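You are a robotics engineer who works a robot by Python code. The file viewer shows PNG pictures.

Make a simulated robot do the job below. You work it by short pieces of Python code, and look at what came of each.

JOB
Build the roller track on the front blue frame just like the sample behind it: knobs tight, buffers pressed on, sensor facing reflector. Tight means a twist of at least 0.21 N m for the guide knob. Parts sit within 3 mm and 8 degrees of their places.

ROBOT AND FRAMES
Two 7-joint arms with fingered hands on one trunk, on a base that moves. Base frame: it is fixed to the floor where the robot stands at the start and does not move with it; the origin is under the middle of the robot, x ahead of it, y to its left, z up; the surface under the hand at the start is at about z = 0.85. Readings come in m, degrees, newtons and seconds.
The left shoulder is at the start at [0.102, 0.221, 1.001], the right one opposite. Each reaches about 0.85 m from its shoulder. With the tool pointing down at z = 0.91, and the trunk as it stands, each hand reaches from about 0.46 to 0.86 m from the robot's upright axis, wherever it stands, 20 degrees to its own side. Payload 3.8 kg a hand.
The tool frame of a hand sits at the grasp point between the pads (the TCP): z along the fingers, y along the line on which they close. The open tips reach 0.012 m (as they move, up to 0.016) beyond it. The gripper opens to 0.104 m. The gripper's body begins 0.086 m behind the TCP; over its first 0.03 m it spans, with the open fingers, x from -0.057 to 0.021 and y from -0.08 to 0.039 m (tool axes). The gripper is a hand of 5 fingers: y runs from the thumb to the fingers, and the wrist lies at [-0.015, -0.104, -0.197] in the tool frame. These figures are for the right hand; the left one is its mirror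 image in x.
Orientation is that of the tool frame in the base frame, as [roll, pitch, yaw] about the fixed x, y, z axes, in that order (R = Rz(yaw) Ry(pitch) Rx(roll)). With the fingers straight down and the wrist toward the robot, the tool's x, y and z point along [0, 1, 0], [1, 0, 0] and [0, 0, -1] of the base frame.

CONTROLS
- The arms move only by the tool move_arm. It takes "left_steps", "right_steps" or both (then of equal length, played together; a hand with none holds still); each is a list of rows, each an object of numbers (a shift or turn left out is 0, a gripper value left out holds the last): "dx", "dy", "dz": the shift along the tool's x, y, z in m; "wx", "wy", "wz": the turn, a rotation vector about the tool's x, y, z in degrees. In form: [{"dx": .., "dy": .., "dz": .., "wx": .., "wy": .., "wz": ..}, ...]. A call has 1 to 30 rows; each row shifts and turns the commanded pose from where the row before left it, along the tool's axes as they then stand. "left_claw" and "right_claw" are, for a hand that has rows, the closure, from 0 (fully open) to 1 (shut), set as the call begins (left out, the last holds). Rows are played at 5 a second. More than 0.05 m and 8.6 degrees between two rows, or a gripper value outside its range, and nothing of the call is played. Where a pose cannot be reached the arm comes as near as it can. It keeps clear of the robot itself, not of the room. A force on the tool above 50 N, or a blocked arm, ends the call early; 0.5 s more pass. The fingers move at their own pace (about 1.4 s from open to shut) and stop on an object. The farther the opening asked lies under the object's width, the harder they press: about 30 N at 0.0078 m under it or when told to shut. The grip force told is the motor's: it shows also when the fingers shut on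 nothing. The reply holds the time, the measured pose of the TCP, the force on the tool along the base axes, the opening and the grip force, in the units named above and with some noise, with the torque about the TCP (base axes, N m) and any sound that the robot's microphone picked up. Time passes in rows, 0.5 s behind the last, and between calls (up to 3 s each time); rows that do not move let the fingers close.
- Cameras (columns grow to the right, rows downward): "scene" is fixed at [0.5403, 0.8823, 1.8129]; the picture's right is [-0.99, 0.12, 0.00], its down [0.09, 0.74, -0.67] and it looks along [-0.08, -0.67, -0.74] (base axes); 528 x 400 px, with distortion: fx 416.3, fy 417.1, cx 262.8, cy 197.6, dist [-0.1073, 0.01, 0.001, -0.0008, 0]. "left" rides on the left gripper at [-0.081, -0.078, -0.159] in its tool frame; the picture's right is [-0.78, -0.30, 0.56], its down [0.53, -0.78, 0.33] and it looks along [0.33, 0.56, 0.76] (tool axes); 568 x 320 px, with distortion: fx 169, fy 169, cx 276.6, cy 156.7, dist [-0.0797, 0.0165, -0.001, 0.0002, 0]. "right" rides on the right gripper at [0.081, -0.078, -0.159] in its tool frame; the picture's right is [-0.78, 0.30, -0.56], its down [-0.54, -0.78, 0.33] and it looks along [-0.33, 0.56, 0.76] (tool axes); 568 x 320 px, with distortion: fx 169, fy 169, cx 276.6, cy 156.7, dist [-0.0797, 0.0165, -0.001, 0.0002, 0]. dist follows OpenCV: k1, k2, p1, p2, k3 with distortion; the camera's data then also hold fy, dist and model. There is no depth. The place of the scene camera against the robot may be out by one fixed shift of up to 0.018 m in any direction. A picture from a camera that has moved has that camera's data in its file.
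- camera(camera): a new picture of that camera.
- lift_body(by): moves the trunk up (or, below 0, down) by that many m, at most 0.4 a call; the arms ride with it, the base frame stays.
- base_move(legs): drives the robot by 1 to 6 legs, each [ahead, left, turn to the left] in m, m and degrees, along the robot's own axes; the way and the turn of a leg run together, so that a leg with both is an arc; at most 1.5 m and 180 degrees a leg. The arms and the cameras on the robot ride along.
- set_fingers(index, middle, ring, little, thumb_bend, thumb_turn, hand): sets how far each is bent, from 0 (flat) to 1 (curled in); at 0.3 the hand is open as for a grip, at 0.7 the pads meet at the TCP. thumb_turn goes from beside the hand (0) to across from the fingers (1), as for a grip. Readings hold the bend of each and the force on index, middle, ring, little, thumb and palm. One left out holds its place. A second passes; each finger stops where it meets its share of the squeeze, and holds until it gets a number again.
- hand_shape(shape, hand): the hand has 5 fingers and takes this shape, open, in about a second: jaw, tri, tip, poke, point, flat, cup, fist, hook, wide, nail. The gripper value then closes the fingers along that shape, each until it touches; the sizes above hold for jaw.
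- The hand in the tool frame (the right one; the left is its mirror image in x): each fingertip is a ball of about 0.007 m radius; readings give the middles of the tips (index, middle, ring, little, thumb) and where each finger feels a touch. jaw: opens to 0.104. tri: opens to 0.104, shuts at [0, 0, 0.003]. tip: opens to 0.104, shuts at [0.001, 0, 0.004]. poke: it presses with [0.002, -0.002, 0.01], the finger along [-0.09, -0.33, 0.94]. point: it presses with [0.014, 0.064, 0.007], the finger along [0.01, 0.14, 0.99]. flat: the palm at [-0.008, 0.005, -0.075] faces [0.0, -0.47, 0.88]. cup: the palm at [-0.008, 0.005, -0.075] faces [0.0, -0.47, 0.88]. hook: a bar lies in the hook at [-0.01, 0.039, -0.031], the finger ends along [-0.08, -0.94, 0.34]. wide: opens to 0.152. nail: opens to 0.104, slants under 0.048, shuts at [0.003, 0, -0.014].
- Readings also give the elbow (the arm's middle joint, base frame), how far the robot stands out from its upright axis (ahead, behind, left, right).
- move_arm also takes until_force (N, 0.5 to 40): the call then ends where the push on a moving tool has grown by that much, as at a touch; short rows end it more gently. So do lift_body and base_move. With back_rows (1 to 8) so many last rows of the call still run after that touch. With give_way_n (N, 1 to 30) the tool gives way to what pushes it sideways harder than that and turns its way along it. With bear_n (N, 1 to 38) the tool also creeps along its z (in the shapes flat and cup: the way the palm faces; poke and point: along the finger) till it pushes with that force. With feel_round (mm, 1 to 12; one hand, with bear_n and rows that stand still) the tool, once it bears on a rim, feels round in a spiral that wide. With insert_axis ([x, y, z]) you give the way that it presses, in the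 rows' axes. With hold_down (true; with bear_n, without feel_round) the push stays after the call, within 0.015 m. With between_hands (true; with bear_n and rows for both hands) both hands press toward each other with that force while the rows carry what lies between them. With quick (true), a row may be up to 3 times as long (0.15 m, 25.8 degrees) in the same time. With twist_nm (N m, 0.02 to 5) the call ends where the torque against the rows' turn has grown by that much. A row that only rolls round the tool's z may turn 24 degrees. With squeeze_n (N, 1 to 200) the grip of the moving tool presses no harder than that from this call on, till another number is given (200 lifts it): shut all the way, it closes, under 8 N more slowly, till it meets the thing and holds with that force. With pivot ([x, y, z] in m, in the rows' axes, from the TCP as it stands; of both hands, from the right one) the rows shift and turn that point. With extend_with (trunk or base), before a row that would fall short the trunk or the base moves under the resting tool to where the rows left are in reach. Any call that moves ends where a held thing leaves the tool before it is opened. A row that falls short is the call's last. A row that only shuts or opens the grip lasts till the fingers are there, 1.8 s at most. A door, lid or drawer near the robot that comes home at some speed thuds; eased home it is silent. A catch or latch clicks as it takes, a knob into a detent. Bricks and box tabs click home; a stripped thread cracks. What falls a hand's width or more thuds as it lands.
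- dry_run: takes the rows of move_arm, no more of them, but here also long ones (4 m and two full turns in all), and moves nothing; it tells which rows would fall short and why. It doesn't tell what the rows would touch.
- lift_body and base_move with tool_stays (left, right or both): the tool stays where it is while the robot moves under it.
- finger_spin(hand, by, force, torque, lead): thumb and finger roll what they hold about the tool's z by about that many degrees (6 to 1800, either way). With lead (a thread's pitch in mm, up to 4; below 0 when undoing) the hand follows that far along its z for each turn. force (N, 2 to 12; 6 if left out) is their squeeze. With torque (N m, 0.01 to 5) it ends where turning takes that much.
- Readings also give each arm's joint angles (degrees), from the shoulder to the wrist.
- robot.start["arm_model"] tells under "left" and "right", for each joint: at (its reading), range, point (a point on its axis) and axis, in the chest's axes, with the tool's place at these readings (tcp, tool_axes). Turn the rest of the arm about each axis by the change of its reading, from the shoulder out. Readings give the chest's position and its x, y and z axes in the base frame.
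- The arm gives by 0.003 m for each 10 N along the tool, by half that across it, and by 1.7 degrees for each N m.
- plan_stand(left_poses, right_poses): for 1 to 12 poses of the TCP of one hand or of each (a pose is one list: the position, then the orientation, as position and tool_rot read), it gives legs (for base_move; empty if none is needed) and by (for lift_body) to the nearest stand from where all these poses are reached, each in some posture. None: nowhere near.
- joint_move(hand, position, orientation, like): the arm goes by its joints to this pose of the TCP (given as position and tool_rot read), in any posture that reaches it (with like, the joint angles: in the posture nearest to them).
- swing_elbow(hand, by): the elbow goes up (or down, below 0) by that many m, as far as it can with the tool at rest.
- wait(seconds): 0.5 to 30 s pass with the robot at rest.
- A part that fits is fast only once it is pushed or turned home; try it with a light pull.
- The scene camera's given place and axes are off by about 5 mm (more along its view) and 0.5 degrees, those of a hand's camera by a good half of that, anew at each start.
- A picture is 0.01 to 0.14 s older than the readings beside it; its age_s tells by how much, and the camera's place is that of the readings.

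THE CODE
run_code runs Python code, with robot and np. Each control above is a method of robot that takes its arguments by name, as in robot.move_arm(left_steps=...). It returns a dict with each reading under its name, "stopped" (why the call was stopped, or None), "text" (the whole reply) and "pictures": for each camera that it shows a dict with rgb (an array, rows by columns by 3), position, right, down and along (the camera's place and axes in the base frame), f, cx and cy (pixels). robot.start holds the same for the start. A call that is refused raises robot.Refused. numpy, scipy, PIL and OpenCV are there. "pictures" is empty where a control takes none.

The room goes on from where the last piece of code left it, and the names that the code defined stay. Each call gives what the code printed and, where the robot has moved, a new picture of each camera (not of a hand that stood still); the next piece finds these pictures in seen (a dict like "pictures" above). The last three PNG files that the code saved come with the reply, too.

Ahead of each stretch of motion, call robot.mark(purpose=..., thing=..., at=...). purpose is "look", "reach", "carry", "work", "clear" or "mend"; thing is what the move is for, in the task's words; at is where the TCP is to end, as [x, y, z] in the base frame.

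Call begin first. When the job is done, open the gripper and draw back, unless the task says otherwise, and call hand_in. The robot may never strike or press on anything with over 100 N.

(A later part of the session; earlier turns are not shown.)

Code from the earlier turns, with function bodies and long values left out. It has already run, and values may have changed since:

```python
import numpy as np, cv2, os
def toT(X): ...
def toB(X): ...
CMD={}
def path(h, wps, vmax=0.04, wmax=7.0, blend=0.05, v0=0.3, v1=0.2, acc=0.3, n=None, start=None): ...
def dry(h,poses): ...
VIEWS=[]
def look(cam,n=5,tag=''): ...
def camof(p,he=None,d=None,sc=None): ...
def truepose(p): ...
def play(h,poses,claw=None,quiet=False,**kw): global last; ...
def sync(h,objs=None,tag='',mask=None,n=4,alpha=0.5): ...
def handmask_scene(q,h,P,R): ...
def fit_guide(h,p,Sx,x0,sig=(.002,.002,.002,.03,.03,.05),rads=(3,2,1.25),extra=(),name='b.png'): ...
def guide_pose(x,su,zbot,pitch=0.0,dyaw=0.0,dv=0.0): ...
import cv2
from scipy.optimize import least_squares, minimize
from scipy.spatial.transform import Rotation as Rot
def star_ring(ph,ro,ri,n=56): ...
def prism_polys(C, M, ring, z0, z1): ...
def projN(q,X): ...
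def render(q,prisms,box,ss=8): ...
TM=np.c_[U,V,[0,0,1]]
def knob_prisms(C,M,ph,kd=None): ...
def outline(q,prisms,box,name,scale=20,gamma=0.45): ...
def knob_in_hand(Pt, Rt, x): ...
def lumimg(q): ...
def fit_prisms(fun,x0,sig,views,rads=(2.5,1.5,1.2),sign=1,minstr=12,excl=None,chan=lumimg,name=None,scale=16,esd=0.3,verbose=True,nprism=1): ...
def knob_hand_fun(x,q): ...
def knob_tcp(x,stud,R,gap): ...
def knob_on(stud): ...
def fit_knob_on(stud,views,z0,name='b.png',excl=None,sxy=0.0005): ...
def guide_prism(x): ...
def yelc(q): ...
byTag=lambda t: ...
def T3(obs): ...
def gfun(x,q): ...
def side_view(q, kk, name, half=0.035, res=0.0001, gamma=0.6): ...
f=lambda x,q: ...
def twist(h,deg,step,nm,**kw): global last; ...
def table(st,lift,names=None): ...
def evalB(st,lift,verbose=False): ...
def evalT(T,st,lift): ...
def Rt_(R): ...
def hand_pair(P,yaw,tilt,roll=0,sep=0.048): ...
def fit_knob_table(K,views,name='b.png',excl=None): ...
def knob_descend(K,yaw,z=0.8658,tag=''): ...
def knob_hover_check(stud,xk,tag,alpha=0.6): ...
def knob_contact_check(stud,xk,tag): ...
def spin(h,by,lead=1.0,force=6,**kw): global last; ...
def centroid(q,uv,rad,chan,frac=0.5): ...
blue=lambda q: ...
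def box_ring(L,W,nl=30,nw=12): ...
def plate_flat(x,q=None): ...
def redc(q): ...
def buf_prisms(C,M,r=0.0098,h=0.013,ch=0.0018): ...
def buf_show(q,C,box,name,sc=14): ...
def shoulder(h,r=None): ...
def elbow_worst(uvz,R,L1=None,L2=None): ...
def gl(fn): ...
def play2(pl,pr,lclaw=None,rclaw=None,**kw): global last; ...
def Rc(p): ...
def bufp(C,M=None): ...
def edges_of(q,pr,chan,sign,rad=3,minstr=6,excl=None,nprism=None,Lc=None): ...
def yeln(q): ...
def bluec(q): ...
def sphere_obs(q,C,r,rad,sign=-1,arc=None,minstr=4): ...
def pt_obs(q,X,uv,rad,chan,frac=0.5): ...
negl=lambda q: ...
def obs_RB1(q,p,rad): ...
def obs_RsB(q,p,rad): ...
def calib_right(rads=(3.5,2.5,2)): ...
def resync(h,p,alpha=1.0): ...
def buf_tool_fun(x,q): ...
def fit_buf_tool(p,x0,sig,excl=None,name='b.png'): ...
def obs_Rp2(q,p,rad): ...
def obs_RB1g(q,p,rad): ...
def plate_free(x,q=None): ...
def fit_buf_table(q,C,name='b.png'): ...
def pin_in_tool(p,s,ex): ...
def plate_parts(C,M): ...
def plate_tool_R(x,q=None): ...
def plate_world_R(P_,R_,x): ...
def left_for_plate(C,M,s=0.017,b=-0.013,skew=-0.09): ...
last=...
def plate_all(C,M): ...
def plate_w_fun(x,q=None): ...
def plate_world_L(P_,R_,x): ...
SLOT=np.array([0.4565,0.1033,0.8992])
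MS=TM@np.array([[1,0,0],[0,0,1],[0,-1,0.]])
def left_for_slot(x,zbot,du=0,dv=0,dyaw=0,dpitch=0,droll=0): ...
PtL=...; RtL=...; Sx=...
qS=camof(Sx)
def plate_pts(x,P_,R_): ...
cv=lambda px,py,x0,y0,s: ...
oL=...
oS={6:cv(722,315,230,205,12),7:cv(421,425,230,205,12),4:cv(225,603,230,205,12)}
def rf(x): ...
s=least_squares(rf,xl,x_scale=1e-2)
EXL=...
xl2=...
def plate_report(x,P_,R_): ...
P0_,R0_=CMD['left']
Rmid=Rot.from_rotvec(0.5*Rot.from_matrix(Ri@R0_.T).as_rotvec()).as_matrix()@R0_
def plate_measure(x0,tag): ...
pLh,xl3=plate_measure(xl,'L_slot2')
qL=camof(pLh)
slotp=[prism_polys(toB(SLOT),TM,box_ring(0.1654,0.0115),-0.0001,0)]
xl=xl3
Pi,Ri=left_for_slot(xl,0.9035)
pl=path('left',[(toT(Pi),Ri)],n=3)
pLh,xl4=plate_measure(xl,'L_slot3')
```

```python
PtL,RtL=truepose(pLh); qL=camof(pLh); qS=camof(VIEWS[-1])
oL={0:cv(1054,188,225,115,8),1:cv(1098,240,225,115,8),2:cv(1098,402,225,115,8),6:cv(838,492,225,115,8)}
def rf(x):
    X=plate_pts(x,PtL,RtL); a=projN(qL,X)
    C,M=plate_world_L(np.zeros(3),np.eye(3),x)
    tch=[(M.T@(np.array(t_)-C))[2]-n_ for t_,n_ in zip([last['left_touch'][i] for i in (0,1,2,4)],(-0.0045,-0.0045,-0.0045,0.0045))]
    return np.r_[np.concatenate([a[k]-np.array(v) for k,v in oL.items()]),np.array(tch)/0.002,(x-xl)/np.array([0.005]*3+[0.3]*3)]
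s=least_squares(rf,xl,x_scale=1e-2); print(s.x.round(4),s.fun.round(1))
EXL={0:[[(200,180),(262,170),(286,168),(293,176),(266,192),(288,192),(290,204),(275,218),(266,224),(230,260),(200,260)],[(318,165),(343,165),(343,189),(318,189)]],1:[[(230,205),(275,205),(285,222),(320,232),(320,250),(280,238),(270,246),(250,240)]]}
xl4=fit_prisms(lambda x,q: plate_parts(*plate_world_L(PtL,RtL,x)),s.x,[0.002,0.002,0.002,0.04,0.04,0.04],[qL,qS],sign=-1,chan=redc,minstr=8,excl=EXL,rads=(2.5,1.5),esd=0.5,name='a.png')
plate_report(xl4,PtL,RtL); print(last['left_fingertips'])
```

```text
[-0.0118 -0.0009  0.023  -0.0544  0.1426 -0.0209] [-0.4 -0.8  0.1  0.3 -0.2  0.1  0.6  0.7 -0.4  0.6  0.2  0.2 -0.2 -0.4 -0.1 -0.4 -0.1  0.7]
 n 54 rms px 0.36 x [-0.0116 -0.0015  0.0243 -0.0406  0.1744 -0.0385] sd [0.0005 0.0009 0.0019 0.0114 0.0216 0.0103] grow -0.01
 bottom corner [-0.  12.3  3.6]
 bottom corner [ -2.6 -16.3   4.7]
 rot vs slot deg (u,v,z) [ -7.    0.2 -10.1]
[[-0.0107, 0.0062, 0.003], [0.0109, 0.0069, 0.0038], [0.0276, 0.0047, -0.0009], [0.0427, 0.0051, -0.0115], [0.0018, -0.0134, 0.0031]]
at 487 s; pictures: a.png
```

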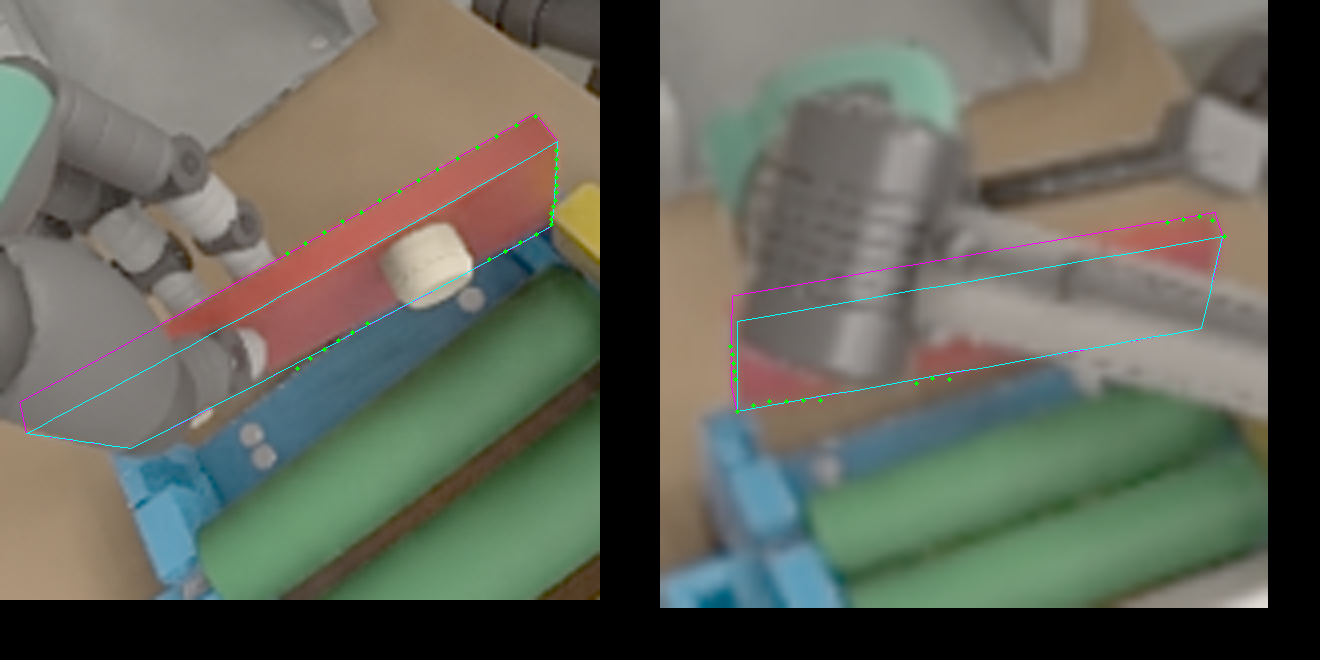

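```python
xl=xl4
Pi,Ri=left_for_slot(xl,0.904)
pl=path('left',[(toT(Pi),Ri)],wmax=3.5,v0=0.5,v1=0.4,acc=0.5)
for P_,R_ in pl:
    C_,M_=plate_world_L(P_,R_,xl); print([np.round((toT(C_+M_@np.array([a_,0.03,0]))-(SLOT+[a_,0,0]))*1000,1).tolist() for a_ in (-0.0815,0.0815)])
r=play('left',pl,until_force=3); print(r['left_fingertips'])
EXL[1]=[[(230,205),(300,205),(320,222),(320,240),(280,236),(270,240),(250,236)]]
pLh,xl5=plate_measure(xl,'L_slot4')
outline(camof(pLh),slotp,(225,115,385,255),'b.png',8,0.6);
```

```text
[[0.0, 11.7, 3.6], [-1.9, -13.5, 3.8]]
[[-0.1, 8.2, 4.1], [-1.1, -9.5, 3.9]]
[[-0.2, 4.6, 4.4], [-0.5, -5.3, 4.2]]
[[-0.1, 1.4, 4.7], [-0.1, -1.6, 4.6]]
[[-0.0, 0.0, 4.8], [-0.0, 0.0, 4.8]]
t 488.0 stopped: None
left uvz [0.4719 0.1006 0.9555] F [-0.3  0.2 -0.6] T [-0.03 -0.06  0.  ] w 0.0019 gf 26.2 ff [11.5, 5.8, 2.9, 0.0, 20.0, 0.1] q [98.5, 33.6, -90.6, 94.7, 122.7, -72.6, -48.2] elb [0.274 0.413 1.154]
 rows 5 err mm [-0.2  0.2 -0.3] deg [ 0.04 -0.23 -0.08]
left_touch: [[-0.007, 0.0064, 0.0039], [0.01, 0.0012, 0.0038], [0.0258, -0.0017, -0.0014], -, [0.0017, -0.0061, 0.003]]
[[-0.0078, 0.0112, 0.0036], [0.0111, 0.0073, 0.0031], [0.0264, 0.0037, -0.0024], [0.0415, 0.0029, -0.013], [0.001, -0.0112, 0.0032]]
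 true-cmd mm [ 0.3 -0.3 -0.4] deg [ 0.01 -0.26 -0.07]
 n 57 rms px 0.52 x [-0.0116 -0.0016  0.0297 -0.0418  0.1876 -0.0943] sd [0.0011 0.001  0.0019 0.022  0.0257 0.0164] grow 0.56
 bottom corner [ 0.1 -4.2 -2.5]
 bottom corner [-0.2  4.6  0.6]
 rot vs slot deg (u,v,z) [ 0.2 -1.1  3.1]
at 488 s; pictures: scene, left, a.png, b.png
```

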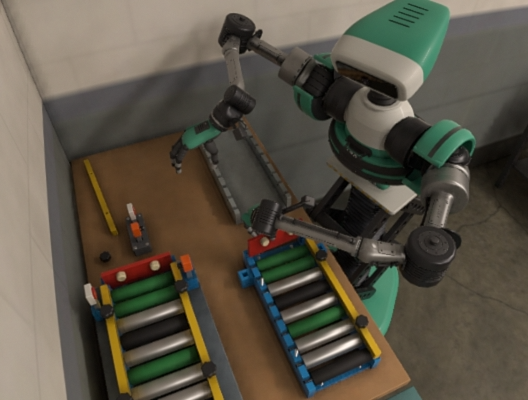

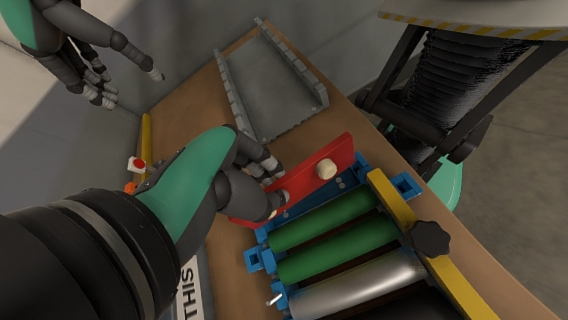

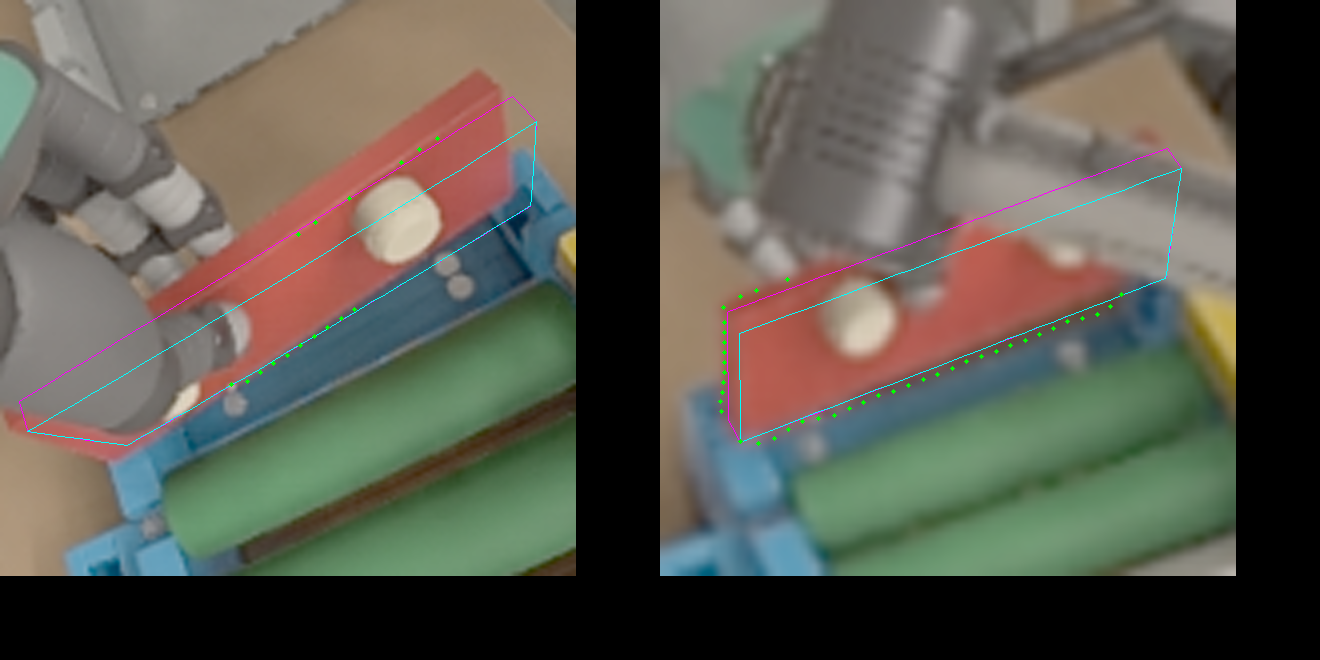

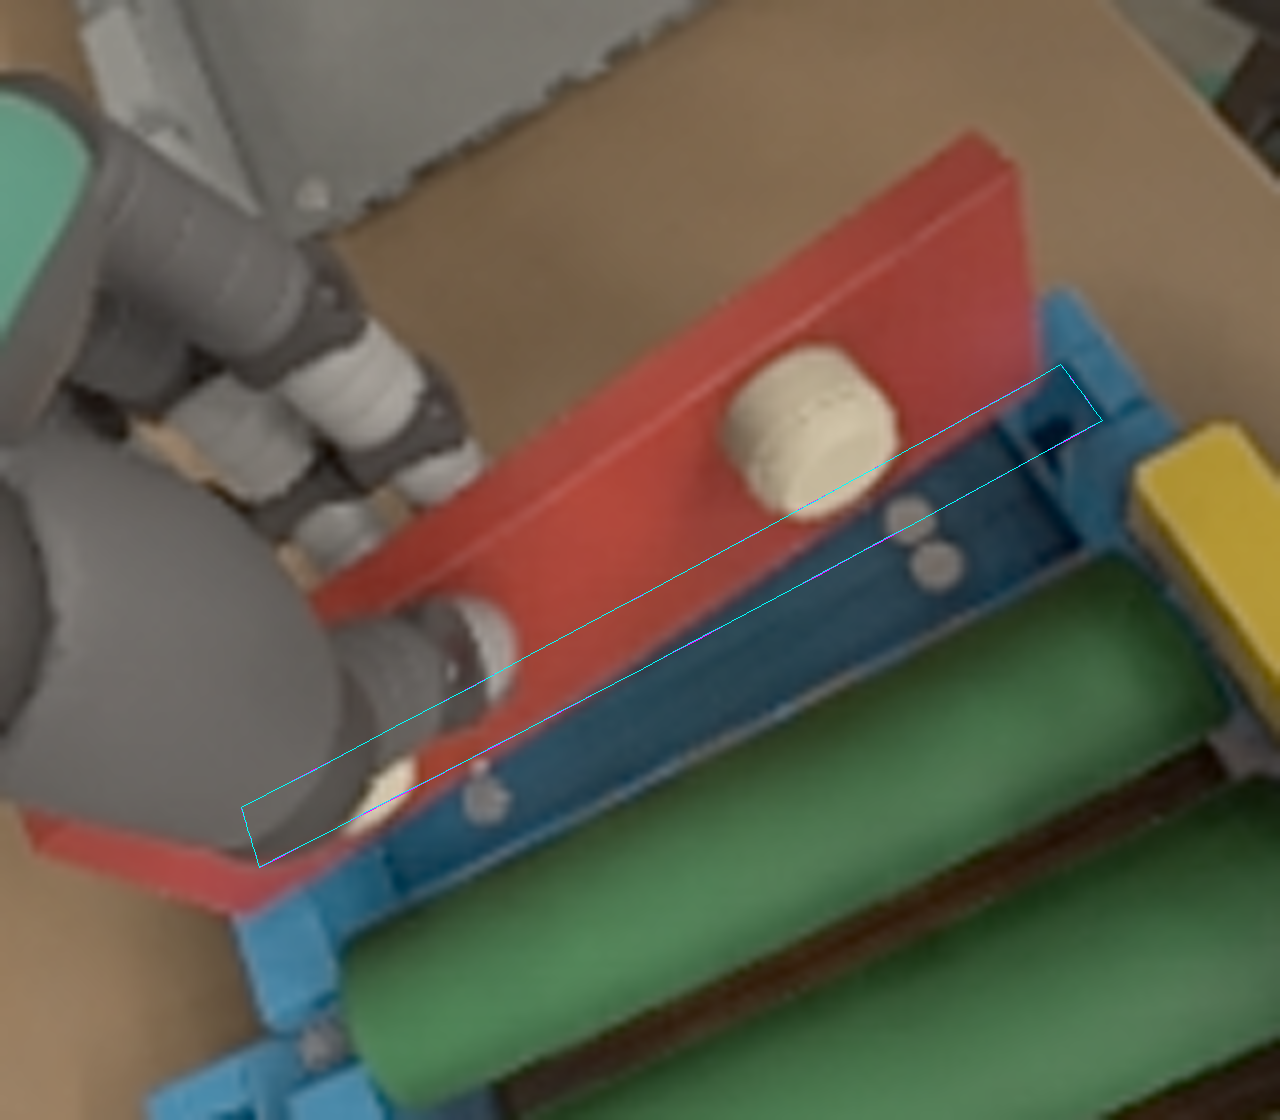

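```python
def plate_start(xprev):
    T_=[np.array(last['left_touch'][i]) for i in (0,1,2) if last['left_touch'][i] is not None]
    sl=np.polyfit([t_[0] for t_ in T_],[t_[1] for t_ in T_],1)[0]
    A_=np.array([-0.0106,0.0009,0.0234,0.065,0.1757,-0.2277]); B_=np.array([-0.0116,-0.0015,0.0243,-0.0406,0.1744,-0.0385])
    return A_,B_,sl
def plate_fit(pL_,S_,starts,name='a.png'):
    P_,R_=truepose(pL_); qL_=camof(pL_); Lr=redc(qL_); best=None
    # coarse search on overlap with the red region of the hand picture
    box=(222,115,385,245); tgt=(Lr[box[1]:box[3],box[0]:box[2]]>62).astype(np.float32)
    free=1-cv2.fillPoly(np.zeros(tgt.shape,np.uint8),[np.array([(200,170),(255,175),(288,190),(290,204),(275,220),(255,224),(222,215)])-[box[0],box[1]]],1)
    def cost(x):
        m=cv2.resize(render(qL_,plate_parts(*plate_world_L(P_,R_,x)),box,2).astype(np.float32)/255,None,fx=0.5,fy=0.5,interpolation=cv2.INTER_AREA)
        return float(np.sum(free*np.abs(m-tgt)))
    A_,B_=starts
    for a in np.arange(-0.3,1.6,0.1):
        for dp in (-0.04,0,0.04):
            x=B_+(A_-B_)*a; x[4]+=dp; c=cost(x)
            if best is None or c<best[0]: best=(c,x)
    x=fit_prisms(lambda x,q: plate_parts(*plate_world_L(P_,R_,x)),best[1],[0.0015,0.0015,0.0015,0.03,0.03,0.03],[qL_,camof(S_)],sign=-1,chan=redc,minstr=8,excl=EXL,rads=(4,2.5,1.5),esd=0.5,name=name)
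    plate_report(x,P_,R_); return x
STA,STB,sl=plate_start(xl)
EXL={0:[[(200,180),(262,170),(286,168),(288,176),(266,192),(275,205),(275,218),(262,224),(230,217),(200,217)]],1:[[(255,205),(300,205),(320,222),(320,246),(296,240),(276,232),(258,238)]]}
xl5=plate_fit(pLh,VIEWS[-1],(STA,STB))
```

```text
n 99 rms px 0.49 x [-0.0096  0.0005  0.0254  0.0796  0.1973 -0.1745] sd [0.0004 0.0004 0.0008 0.009  0.0135 0.0068] grow 0.13
 bottom corner [ 3.4 -8.2 -0.2]
 bottom corner [ 2.1 11.5  6.4]
 rot vs slot deg (u,v,z) [ 7.5 -1.9  7.1]
at 488 s; pictures: a.png
```

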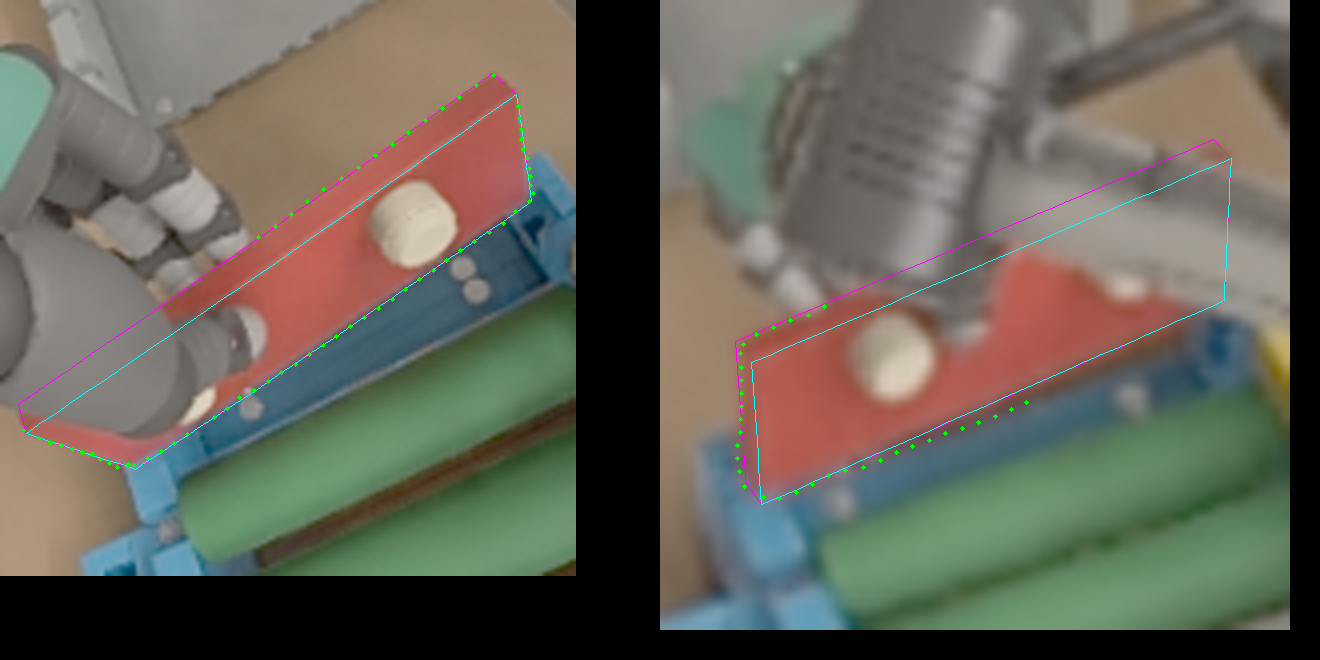

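```python
xl=xl5.copy(); xl[3]=0.05; xl[5]=-0.15
Pi,Ri=left_for_slot(xl,0.9055)
P0_,R0_=CMD['left']
pl=[(P0_+np.array([0,0,0.004]),R0_)]
pl+=path('left',[(toT(Pi),Ri)],wmax=3.5,v0=0.6,v1=0.4,acc=0.5,start=pl[0])
r=play('left',pl,claw=1.0,squeeze_n=15); print(r['left_fingertips'])
for i in range(3):
    r=robot.wait(seconds=0.7); last=r
    print(r['clock'],r['left_grip_width'],r['left_grasp_force'],r['left_finger forces'],r['left_touch'],r['left_bend'])
pLh=sync('left',None,'L_slot5',n=10,alpha=0.0); Sx=look('scene',8)
STA=xl5.copy(); STA[5]=-0.23; STB=np.array([-0.0105,-0.0015,0.0257,-0.04,0.197,-0.0385])
xl6=plate_fit(pLh,Sx,(STA,STB))
```

```text
t 489.3 stopped: None
left uvz [0.4714 0.102  0.959 ] F [-0.6 -0.4 -0.1] T [-0.03  0.01  0.02] w 0.0029 gf 15.1 ff [7.4, 3.2, 1.1, 0.0, 11.6, 0.0] q [96.1, 33.2, -88.8, 90.6, 128.4, -76.3, -57.4] elb [0.274 0.408 1.142]
 rows 5 err mm [ 0.5 -1.2  0.5] deg [ 0.04 -0.05  0.28]
left_touch: [[-0.0056, 0.0041, 0.0033], [0.0105, 0.0019, 0.0041], [0.0262, -0.0016, -0.0029], -, [-0.0001, -0.0073, 0.0028]]
[[-0.0054, 0.01, 0.0036], [0.0111, 0.0073, 0.0031], [0.0264, 0.0037, -0.0024], [0.0425, 0.0044, -0.014], [0.0002, -0.0115, 0.0028]]
490.0 0.0032 14.9 [7.4, 2.9, 0.9, 0.0, 11.2, 0.0] [[-0.0054, 0.0052, 0.0046], [0.0104, 0.0017, 0.0046], [0.0262, -0.0019, -0.0019], None, [0.0009, -0.0068, 0.0031]] [0.68, 0.7, 0.71, 0.72, 0.67, 1.0]
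490.7 0.0032 14.3 [7.3, 3.0, 1.0, 0.0, 11.1, 0.0] [[-0.0063, 0.0049, 0.0039], [0.0102, 0.0004, 0.0041], [0.0258, -0.0021, -0.0012], None, [0.0013, -0.0068, 0.0031]] [0.68, 0.7, 0.71, 0.72, 0.67, 1.0]
491.4 0.0032 14.9 [7.3, 3.1, 1.0, 0.0, 11.3, 0.1] [[-0.0065, 0.0044, 0.004], [0.0101, 0.0018, 0.0043], [0.026, -0.0022, -0.0024], None, [0.0004, -0.0071, 0.0019]] [0.68, 0.7, 0.71, 0.72, 0.67, 1.0]
 true-cmd mm [ 0.7 -0.6  0.5] deg [ 0.07 -0.13  0.28]
 n 85 rms px 0.46 x [-0.0089  0.0005  0.0255  0.0931  0.238  -0.2199] sd [0.0004 0.0003 0.0007 0.0086 0.0129 0.0062] grow 0.05
 bottom corner [ 3.  -4.9  2.8]
 bottom corner [ 2.4  6.6 10.3]
 rot vs slot deg (u,v,z) [ 2.7 -2.6  4.1]
at 491 s; pictures: scene, left, a.png
```

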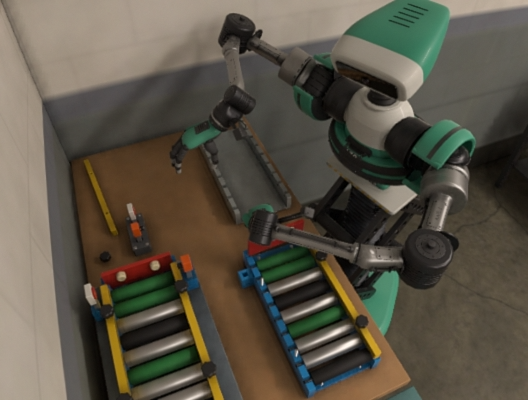

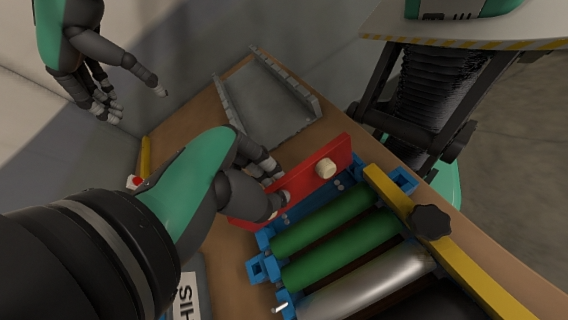

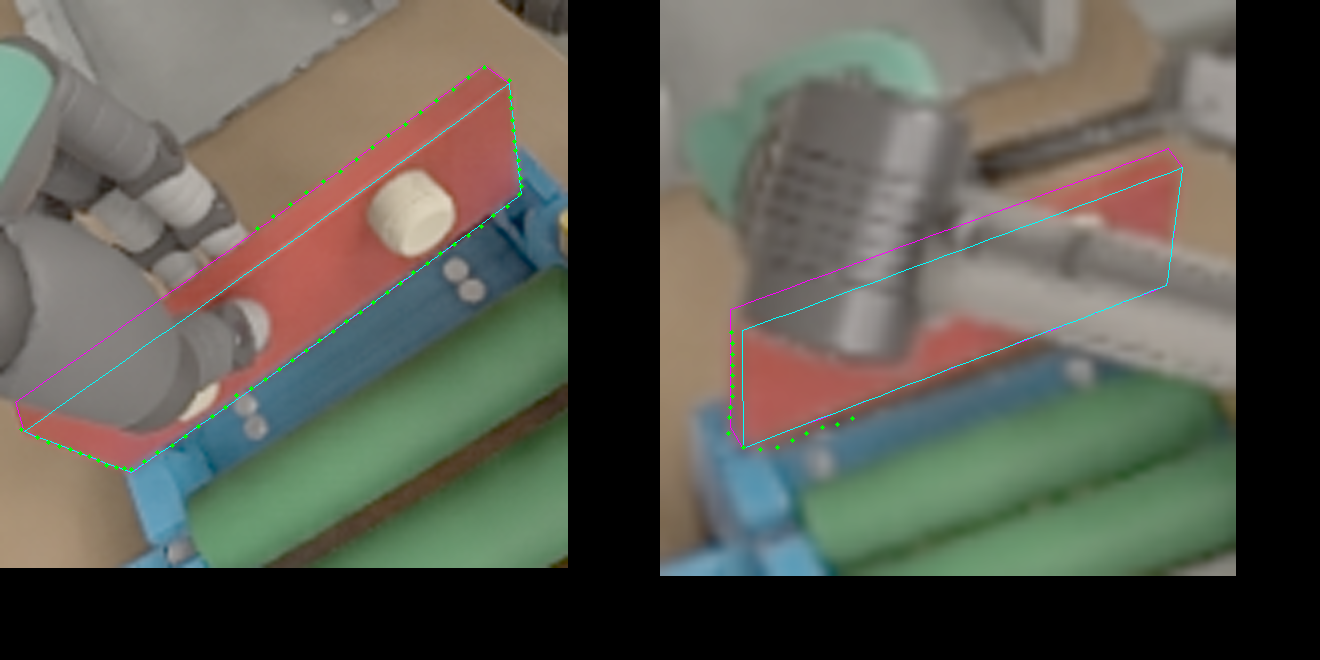

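```python
xl=xl6.copy()
resync('left',pLh,0.5)
Pi,Ri=left_for_slot(xl,0.904,dpitch=-0.8)
pl=path('left',[(toT(Pi),Ri)],n=4)
r=play('left',pl,until_force=3)
pLh=sync('left',None,'L_slot6',n=10,alpha=0.0); Sx=look('scene',8)
STA=xl.copy(); STB=xl.copy(); STB[3]=-0.04; STB[5]=-0.04
EXL[1]=[[(245,205),(300,205),(320,222),(320,262),(262,256),(250,238)]]
xl7=plate_fit(pLh,Sx,(STA,STB))
outline(camof(pLh),slotp,(225,115,385,255),'b.png',8,0.6);
```

```text
resync mm [ 0.7 -0.6  0.5] deg [ 0.07 -0.13  0.28]
t 492.5 stopped: None
left uvz [0.4698 0.1029 0.9551] F [-0.5 -0.5 -0.2] T [-0.04 -0.07  0.01] w 0.0024 gf 14.7 ff [6.9, 3.0, 1.2, 0.0, 11.2, 0.0] q [94.1, 31.8, -87.6, 87.2, 130.9, -80.0, -62.4] elb [0.28  0.406 1.132]
 rows 4 err mm [-0.7 -0.5 -1.8] deg [-0.08 -0.01  0.03]
left_touch: [[-0.0061, 0.0047, 0.004], [0.0102, 0.001, 0.004], [0.025, -0.0023, -0.0022], -, [0.0022, -0.0069, 0.0028]]
 true-cmd mm [-0.4 -0.5 -0.9] deg [-0.1  -0.03  0.05]
 n 70 rms px 0.32 x [-0.0084  0.0002  0.0259  0.0774  0.2385 -0.1991] sd [0.0005 0.0003 0.0007 0.0086 0.014  0.0071] grow -0.01
 bottom corner [0.1 0.4 2.3]
 bottom corner [ 0.  -2.5  4.6]
 rot vs slot deg (u,v,z) [-1.1 -0.8 -1. ]
at 493 s; pictures: scene, left, a.png, b.png
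```

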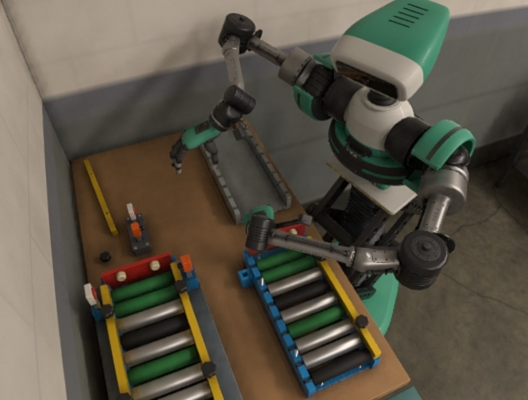

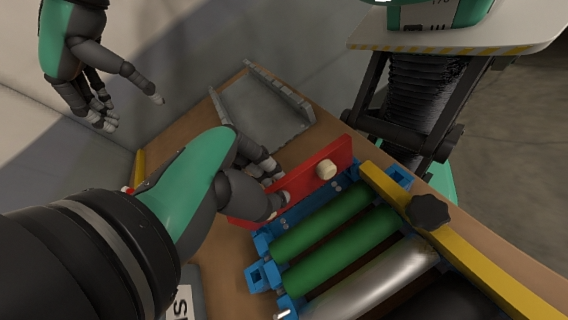

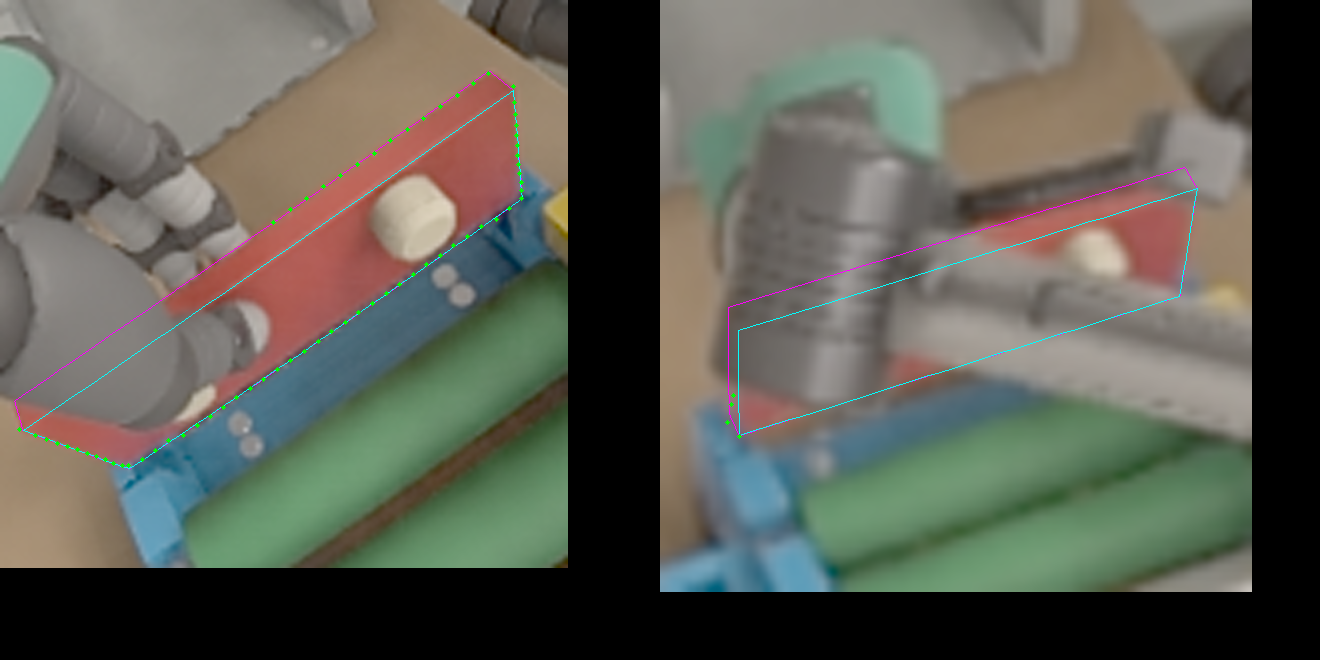

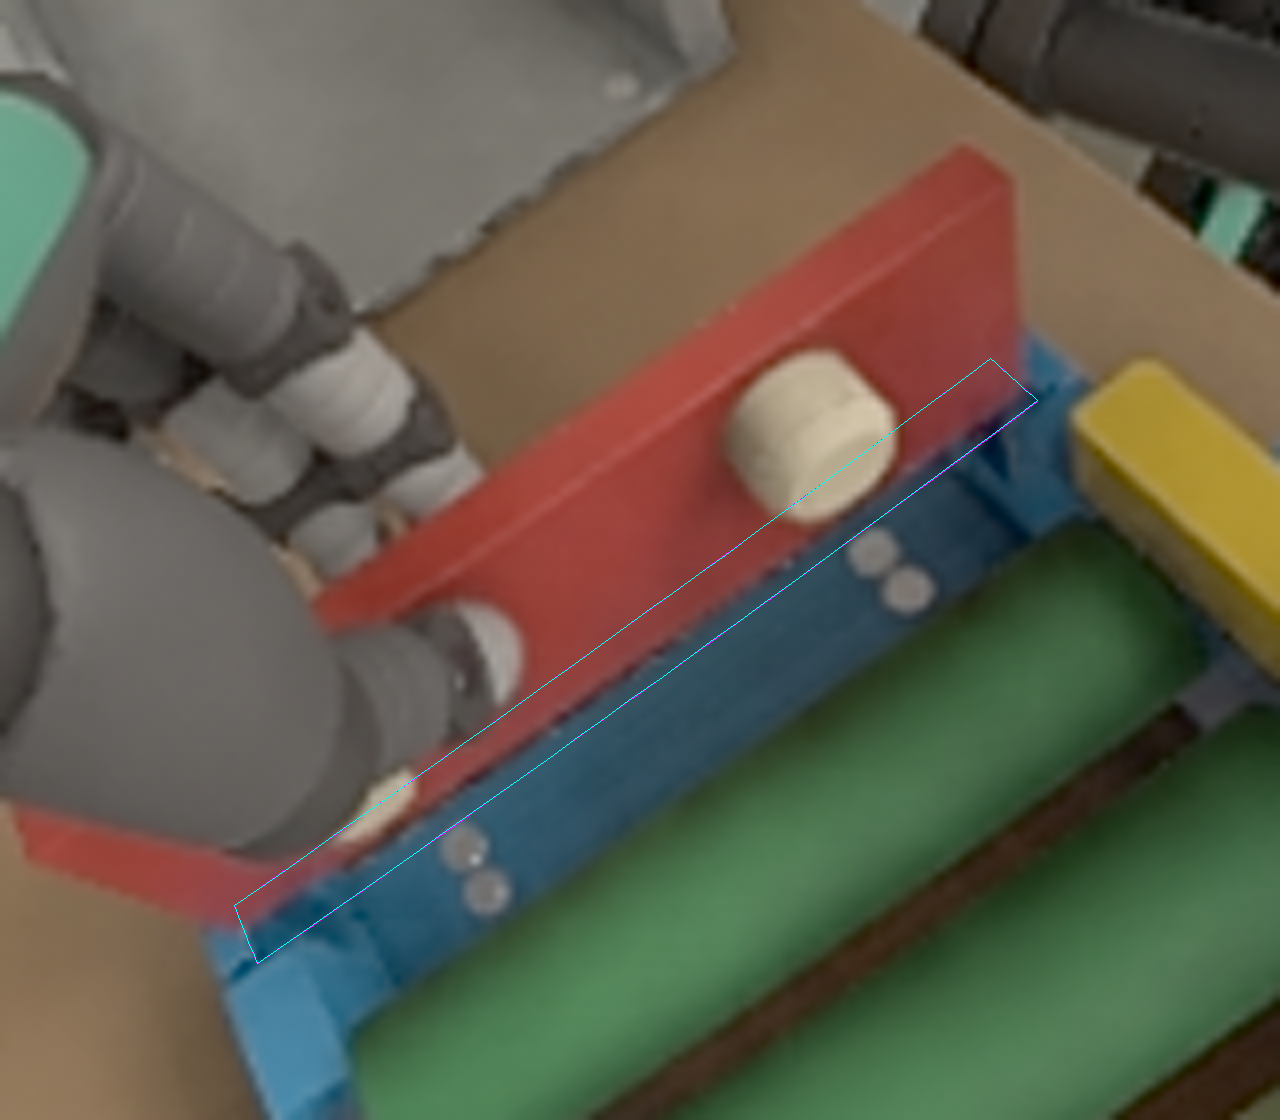

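```python
xl=xl7.copy()
resync('left',pLh,0.5)
pl=[left_for_slot(xl,z_,dv=-0.0002,dpitch=-0.8) for z_ in (0.9028,0.902,0.9005,0.899,0.8975,0.896,0.894,0.892)]
r=play('left',pl,until_force=2)
pLh=sync('left',None,'L_slot7',n=10,alpha=0.0); Sx=look('scene',8)
STA=xl.copy(); STB=xl.copy(); STB[3]=-0.04; STB[5]=-0.04
EXL[0]=[[(200,180),(262,170),(286,168),(288,176),(266,192),(275,205),(275,218),(262,224),(230,217),(200,217)],[(345,156),(360,156),(360,175),(345,175)],[(250,224),(270,220),(270,240),(250,240)]]
xl8=plate_fit(pLh,Sx,(STA,STB))
outline(camof(pLh),slotp,(225,115,385,255),'b.png',8,0.6);
```

```text
resync mm [-0.4 -0.5 -0.9] deg [-0.1  -0.03  0.05]
t 494.5 stopped: None
left uvz [0.4682 0.1039 0.946 ] F [ 0.5  0.7 -0.3] T [ 0.01 -0.04  0.  ] w 0.0023 gf 14.9 ff [7.2, 3.0, 1.1, 0.0, 11.4, 0.1] q [93.4, 31.9, -88.2, 87.8, 129.3, -78.8, -61.4] elb [0.281 0.403 1.129]
 rows 8 err mm [-1.8  1.   0.7] deg [ 0.09 -0.05 -0.12]
left_touch: [[-0.0054, 0.0051, 0.0042], [0.0103, 0.0003, 0.0052], [0.0257, -0.0021, -0.0022], -, [0.0012, -0.0066, 0.0031]]
 true-cmd mm [-1.   0.5  0.1] deg [ 0.05 -0.06 -0.06]
 n 64 rms px 0.33 x [-0.0082  0.0004  0.0255  0.0795  0.2494 -0.2003] sd [0.0005 0.0004 0.0007 0.0091 0.018  0.009 ] grow 0.08
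 bottom corner [-0.3  0.2 -8.9]
 bottom corner [-0.4  0.2 -4.7]
 rot vs slot deg (u,v,z) [ 0.1 -1.5  0. ]
at 495 s; pictures: scene, left, a.png, b.png
```

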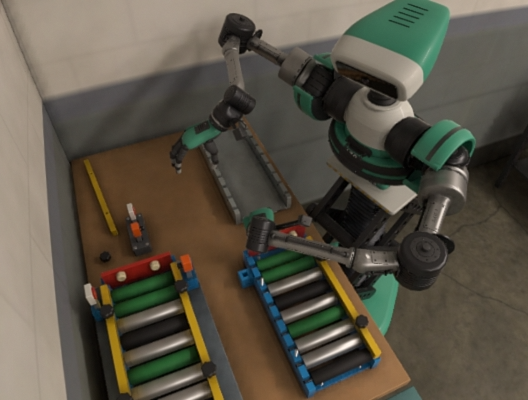

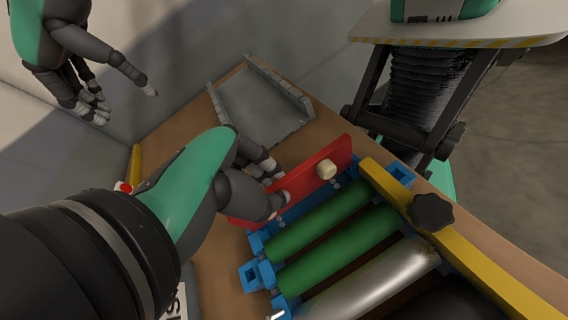

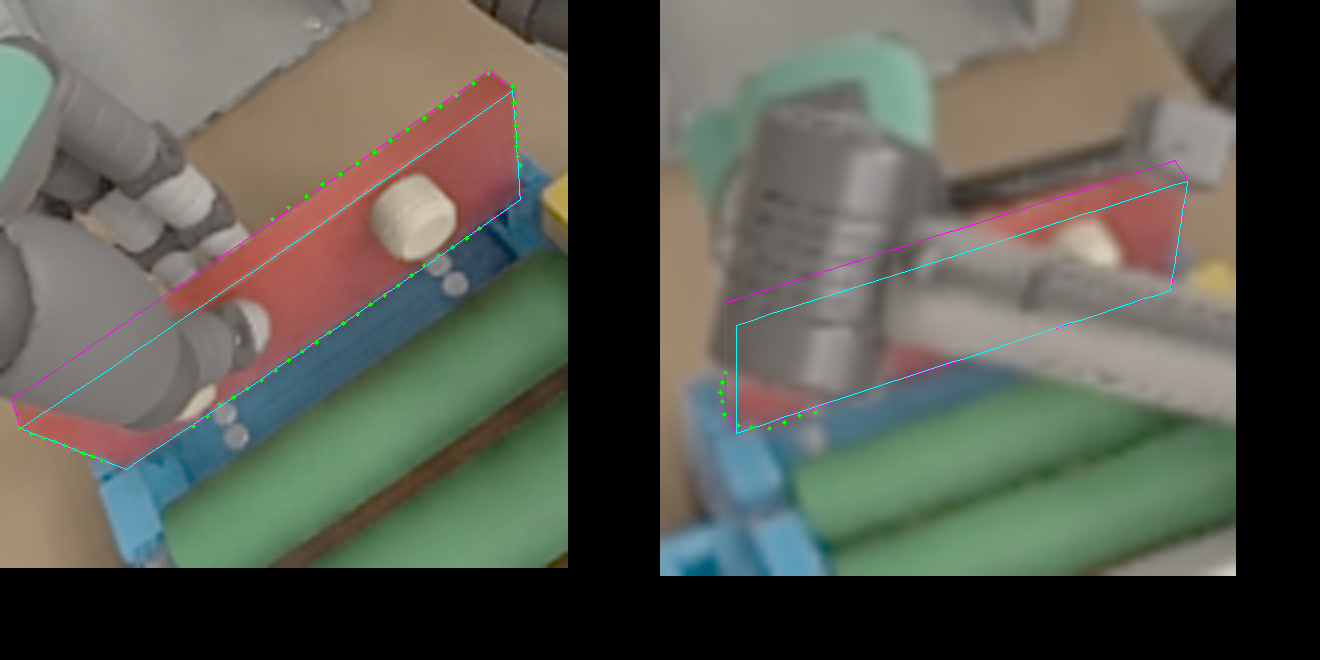

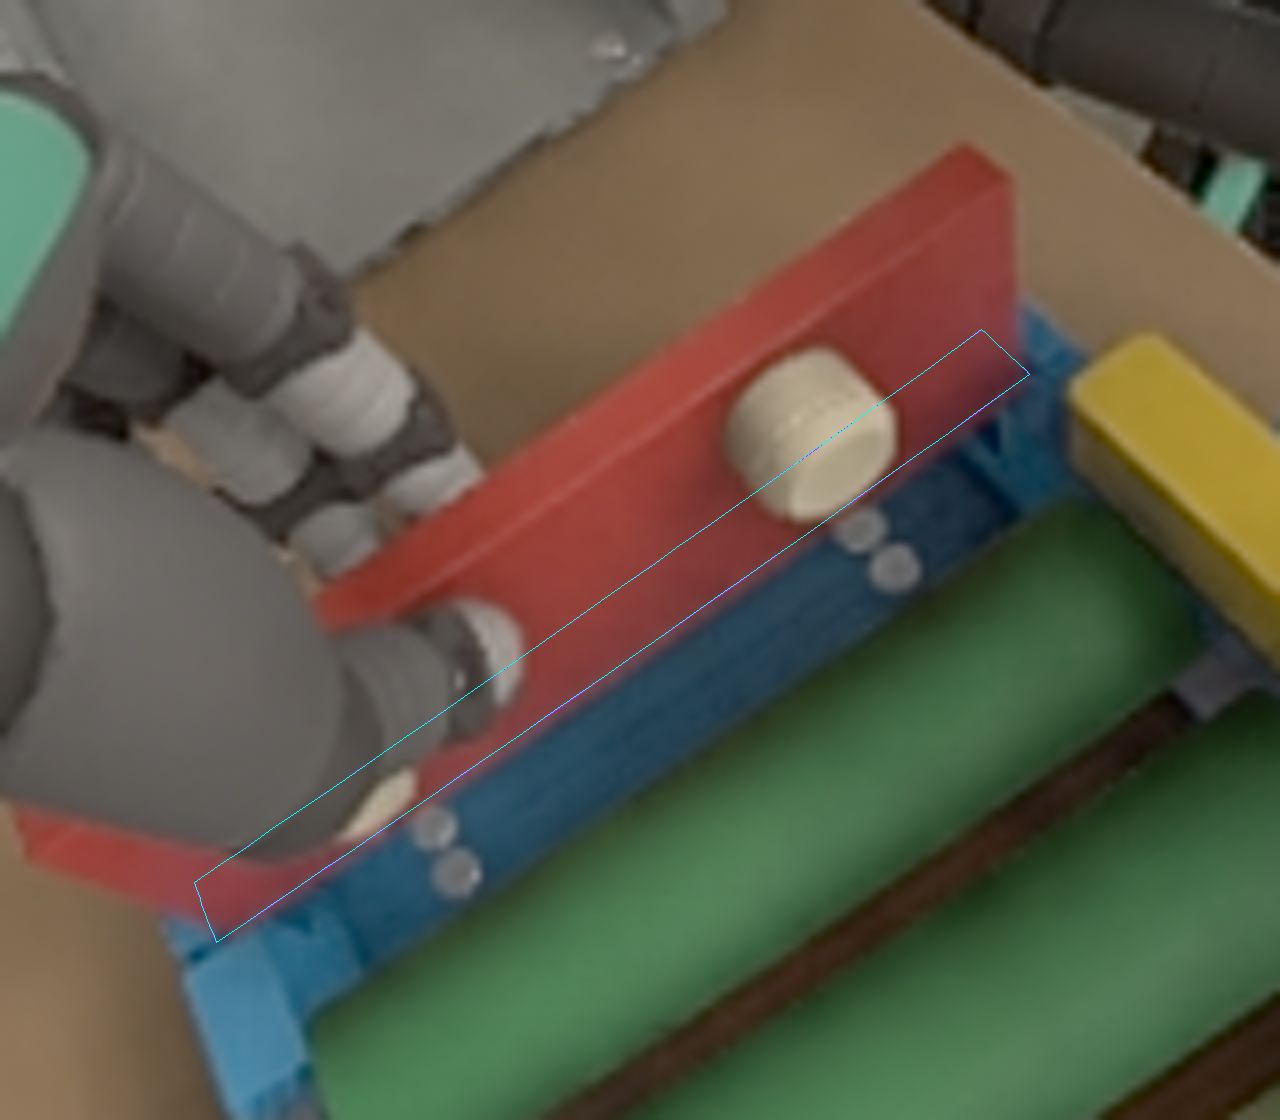

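```python
xl=xl8.copy()
pl=[left_for_slot(xl,z_,du=0.0003,dv=-0.0002,dpitch=dp) for z_,dp in ((0.889,-0.8),(0.885,-0.3),(0.881,0),(0.878,0),(0.876,0),(0.874,0),(0.872,0),(0.870,0),(0.868,0),(0.866,0))]
r=play('left',pl,until_force=6); print(r.get('heard'))
pLh=sync('left',None,'L_slot8',n=10,alpha=0.0); Sx=look('scene',8)
STA=xl.copy(); STB=xl.copy(); STB[3]=-0.04; STB[5]=-0.04
EXL[0]=[[(200,180),(262,170),(286,168),(288,176),(266,192),(275,205),(275,218),(262,224),(230,217),(200,217)],[(340,148),(360,148),(360,180),(340,180)],[(240,222),(275,215),(275,240),(240,240)]]
xl9=plate_fit(pLh,Sx,(STA,STB))
outline(camof(pLh),slotp,(225,115,385,255),'b.png',8,0.6);
```

```text
t 497.1 stopped: stopped in row 10 (left hand): the force on the tool changed by as much as was asked; the commanded pose now lies on the row's line, as far along as the tool got
left uvz [0.4717 0.1013 0.9271] F [ 1.  -0.5  1.1] T [-0.01 -0.01 -0.04] w 0.0027 gf 14.8 ff [8.3, 3.3, 1.3, 0.0, 12.6, 0.0] q [92.3, 30.7, -89.9, 85.5, 129.6, -78.4, -63.2] elb [0.282 0.398 1.124]
 rows 10 err mm [ 0.5 -1.8  0. ] deg [-0.04 -0.1  -0.02]
left_touch: [[-0.0057, 0.0054, 0.0036], [0.0106, 0.0025, 0.004], [0.026, -0.0013, -0.0023], -, [0.0004, -0.0075, 0.0031]]
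None
 true-cmd mm [ 0.7 -1.3 -0.9] deg [-0.03 -0.16  0.02]
 n 46 rms px 0.46 x [-0.0084  0.0002  0.0248  0.0937  0.2281 -0.1882] sd [0.0006 0.0004 0.0009 0.0105 0.0262 0.0142] grow 0.04
 bottom corner [  0.6   0.2 -23.7]
 bottom corner [  0.5  -2.1 -26.4]
 rot vs slot deg (u,v,z) [ 0.8  0.9 -0.8]
at 497 s; pictures: scene, left, a.png, b.png
```

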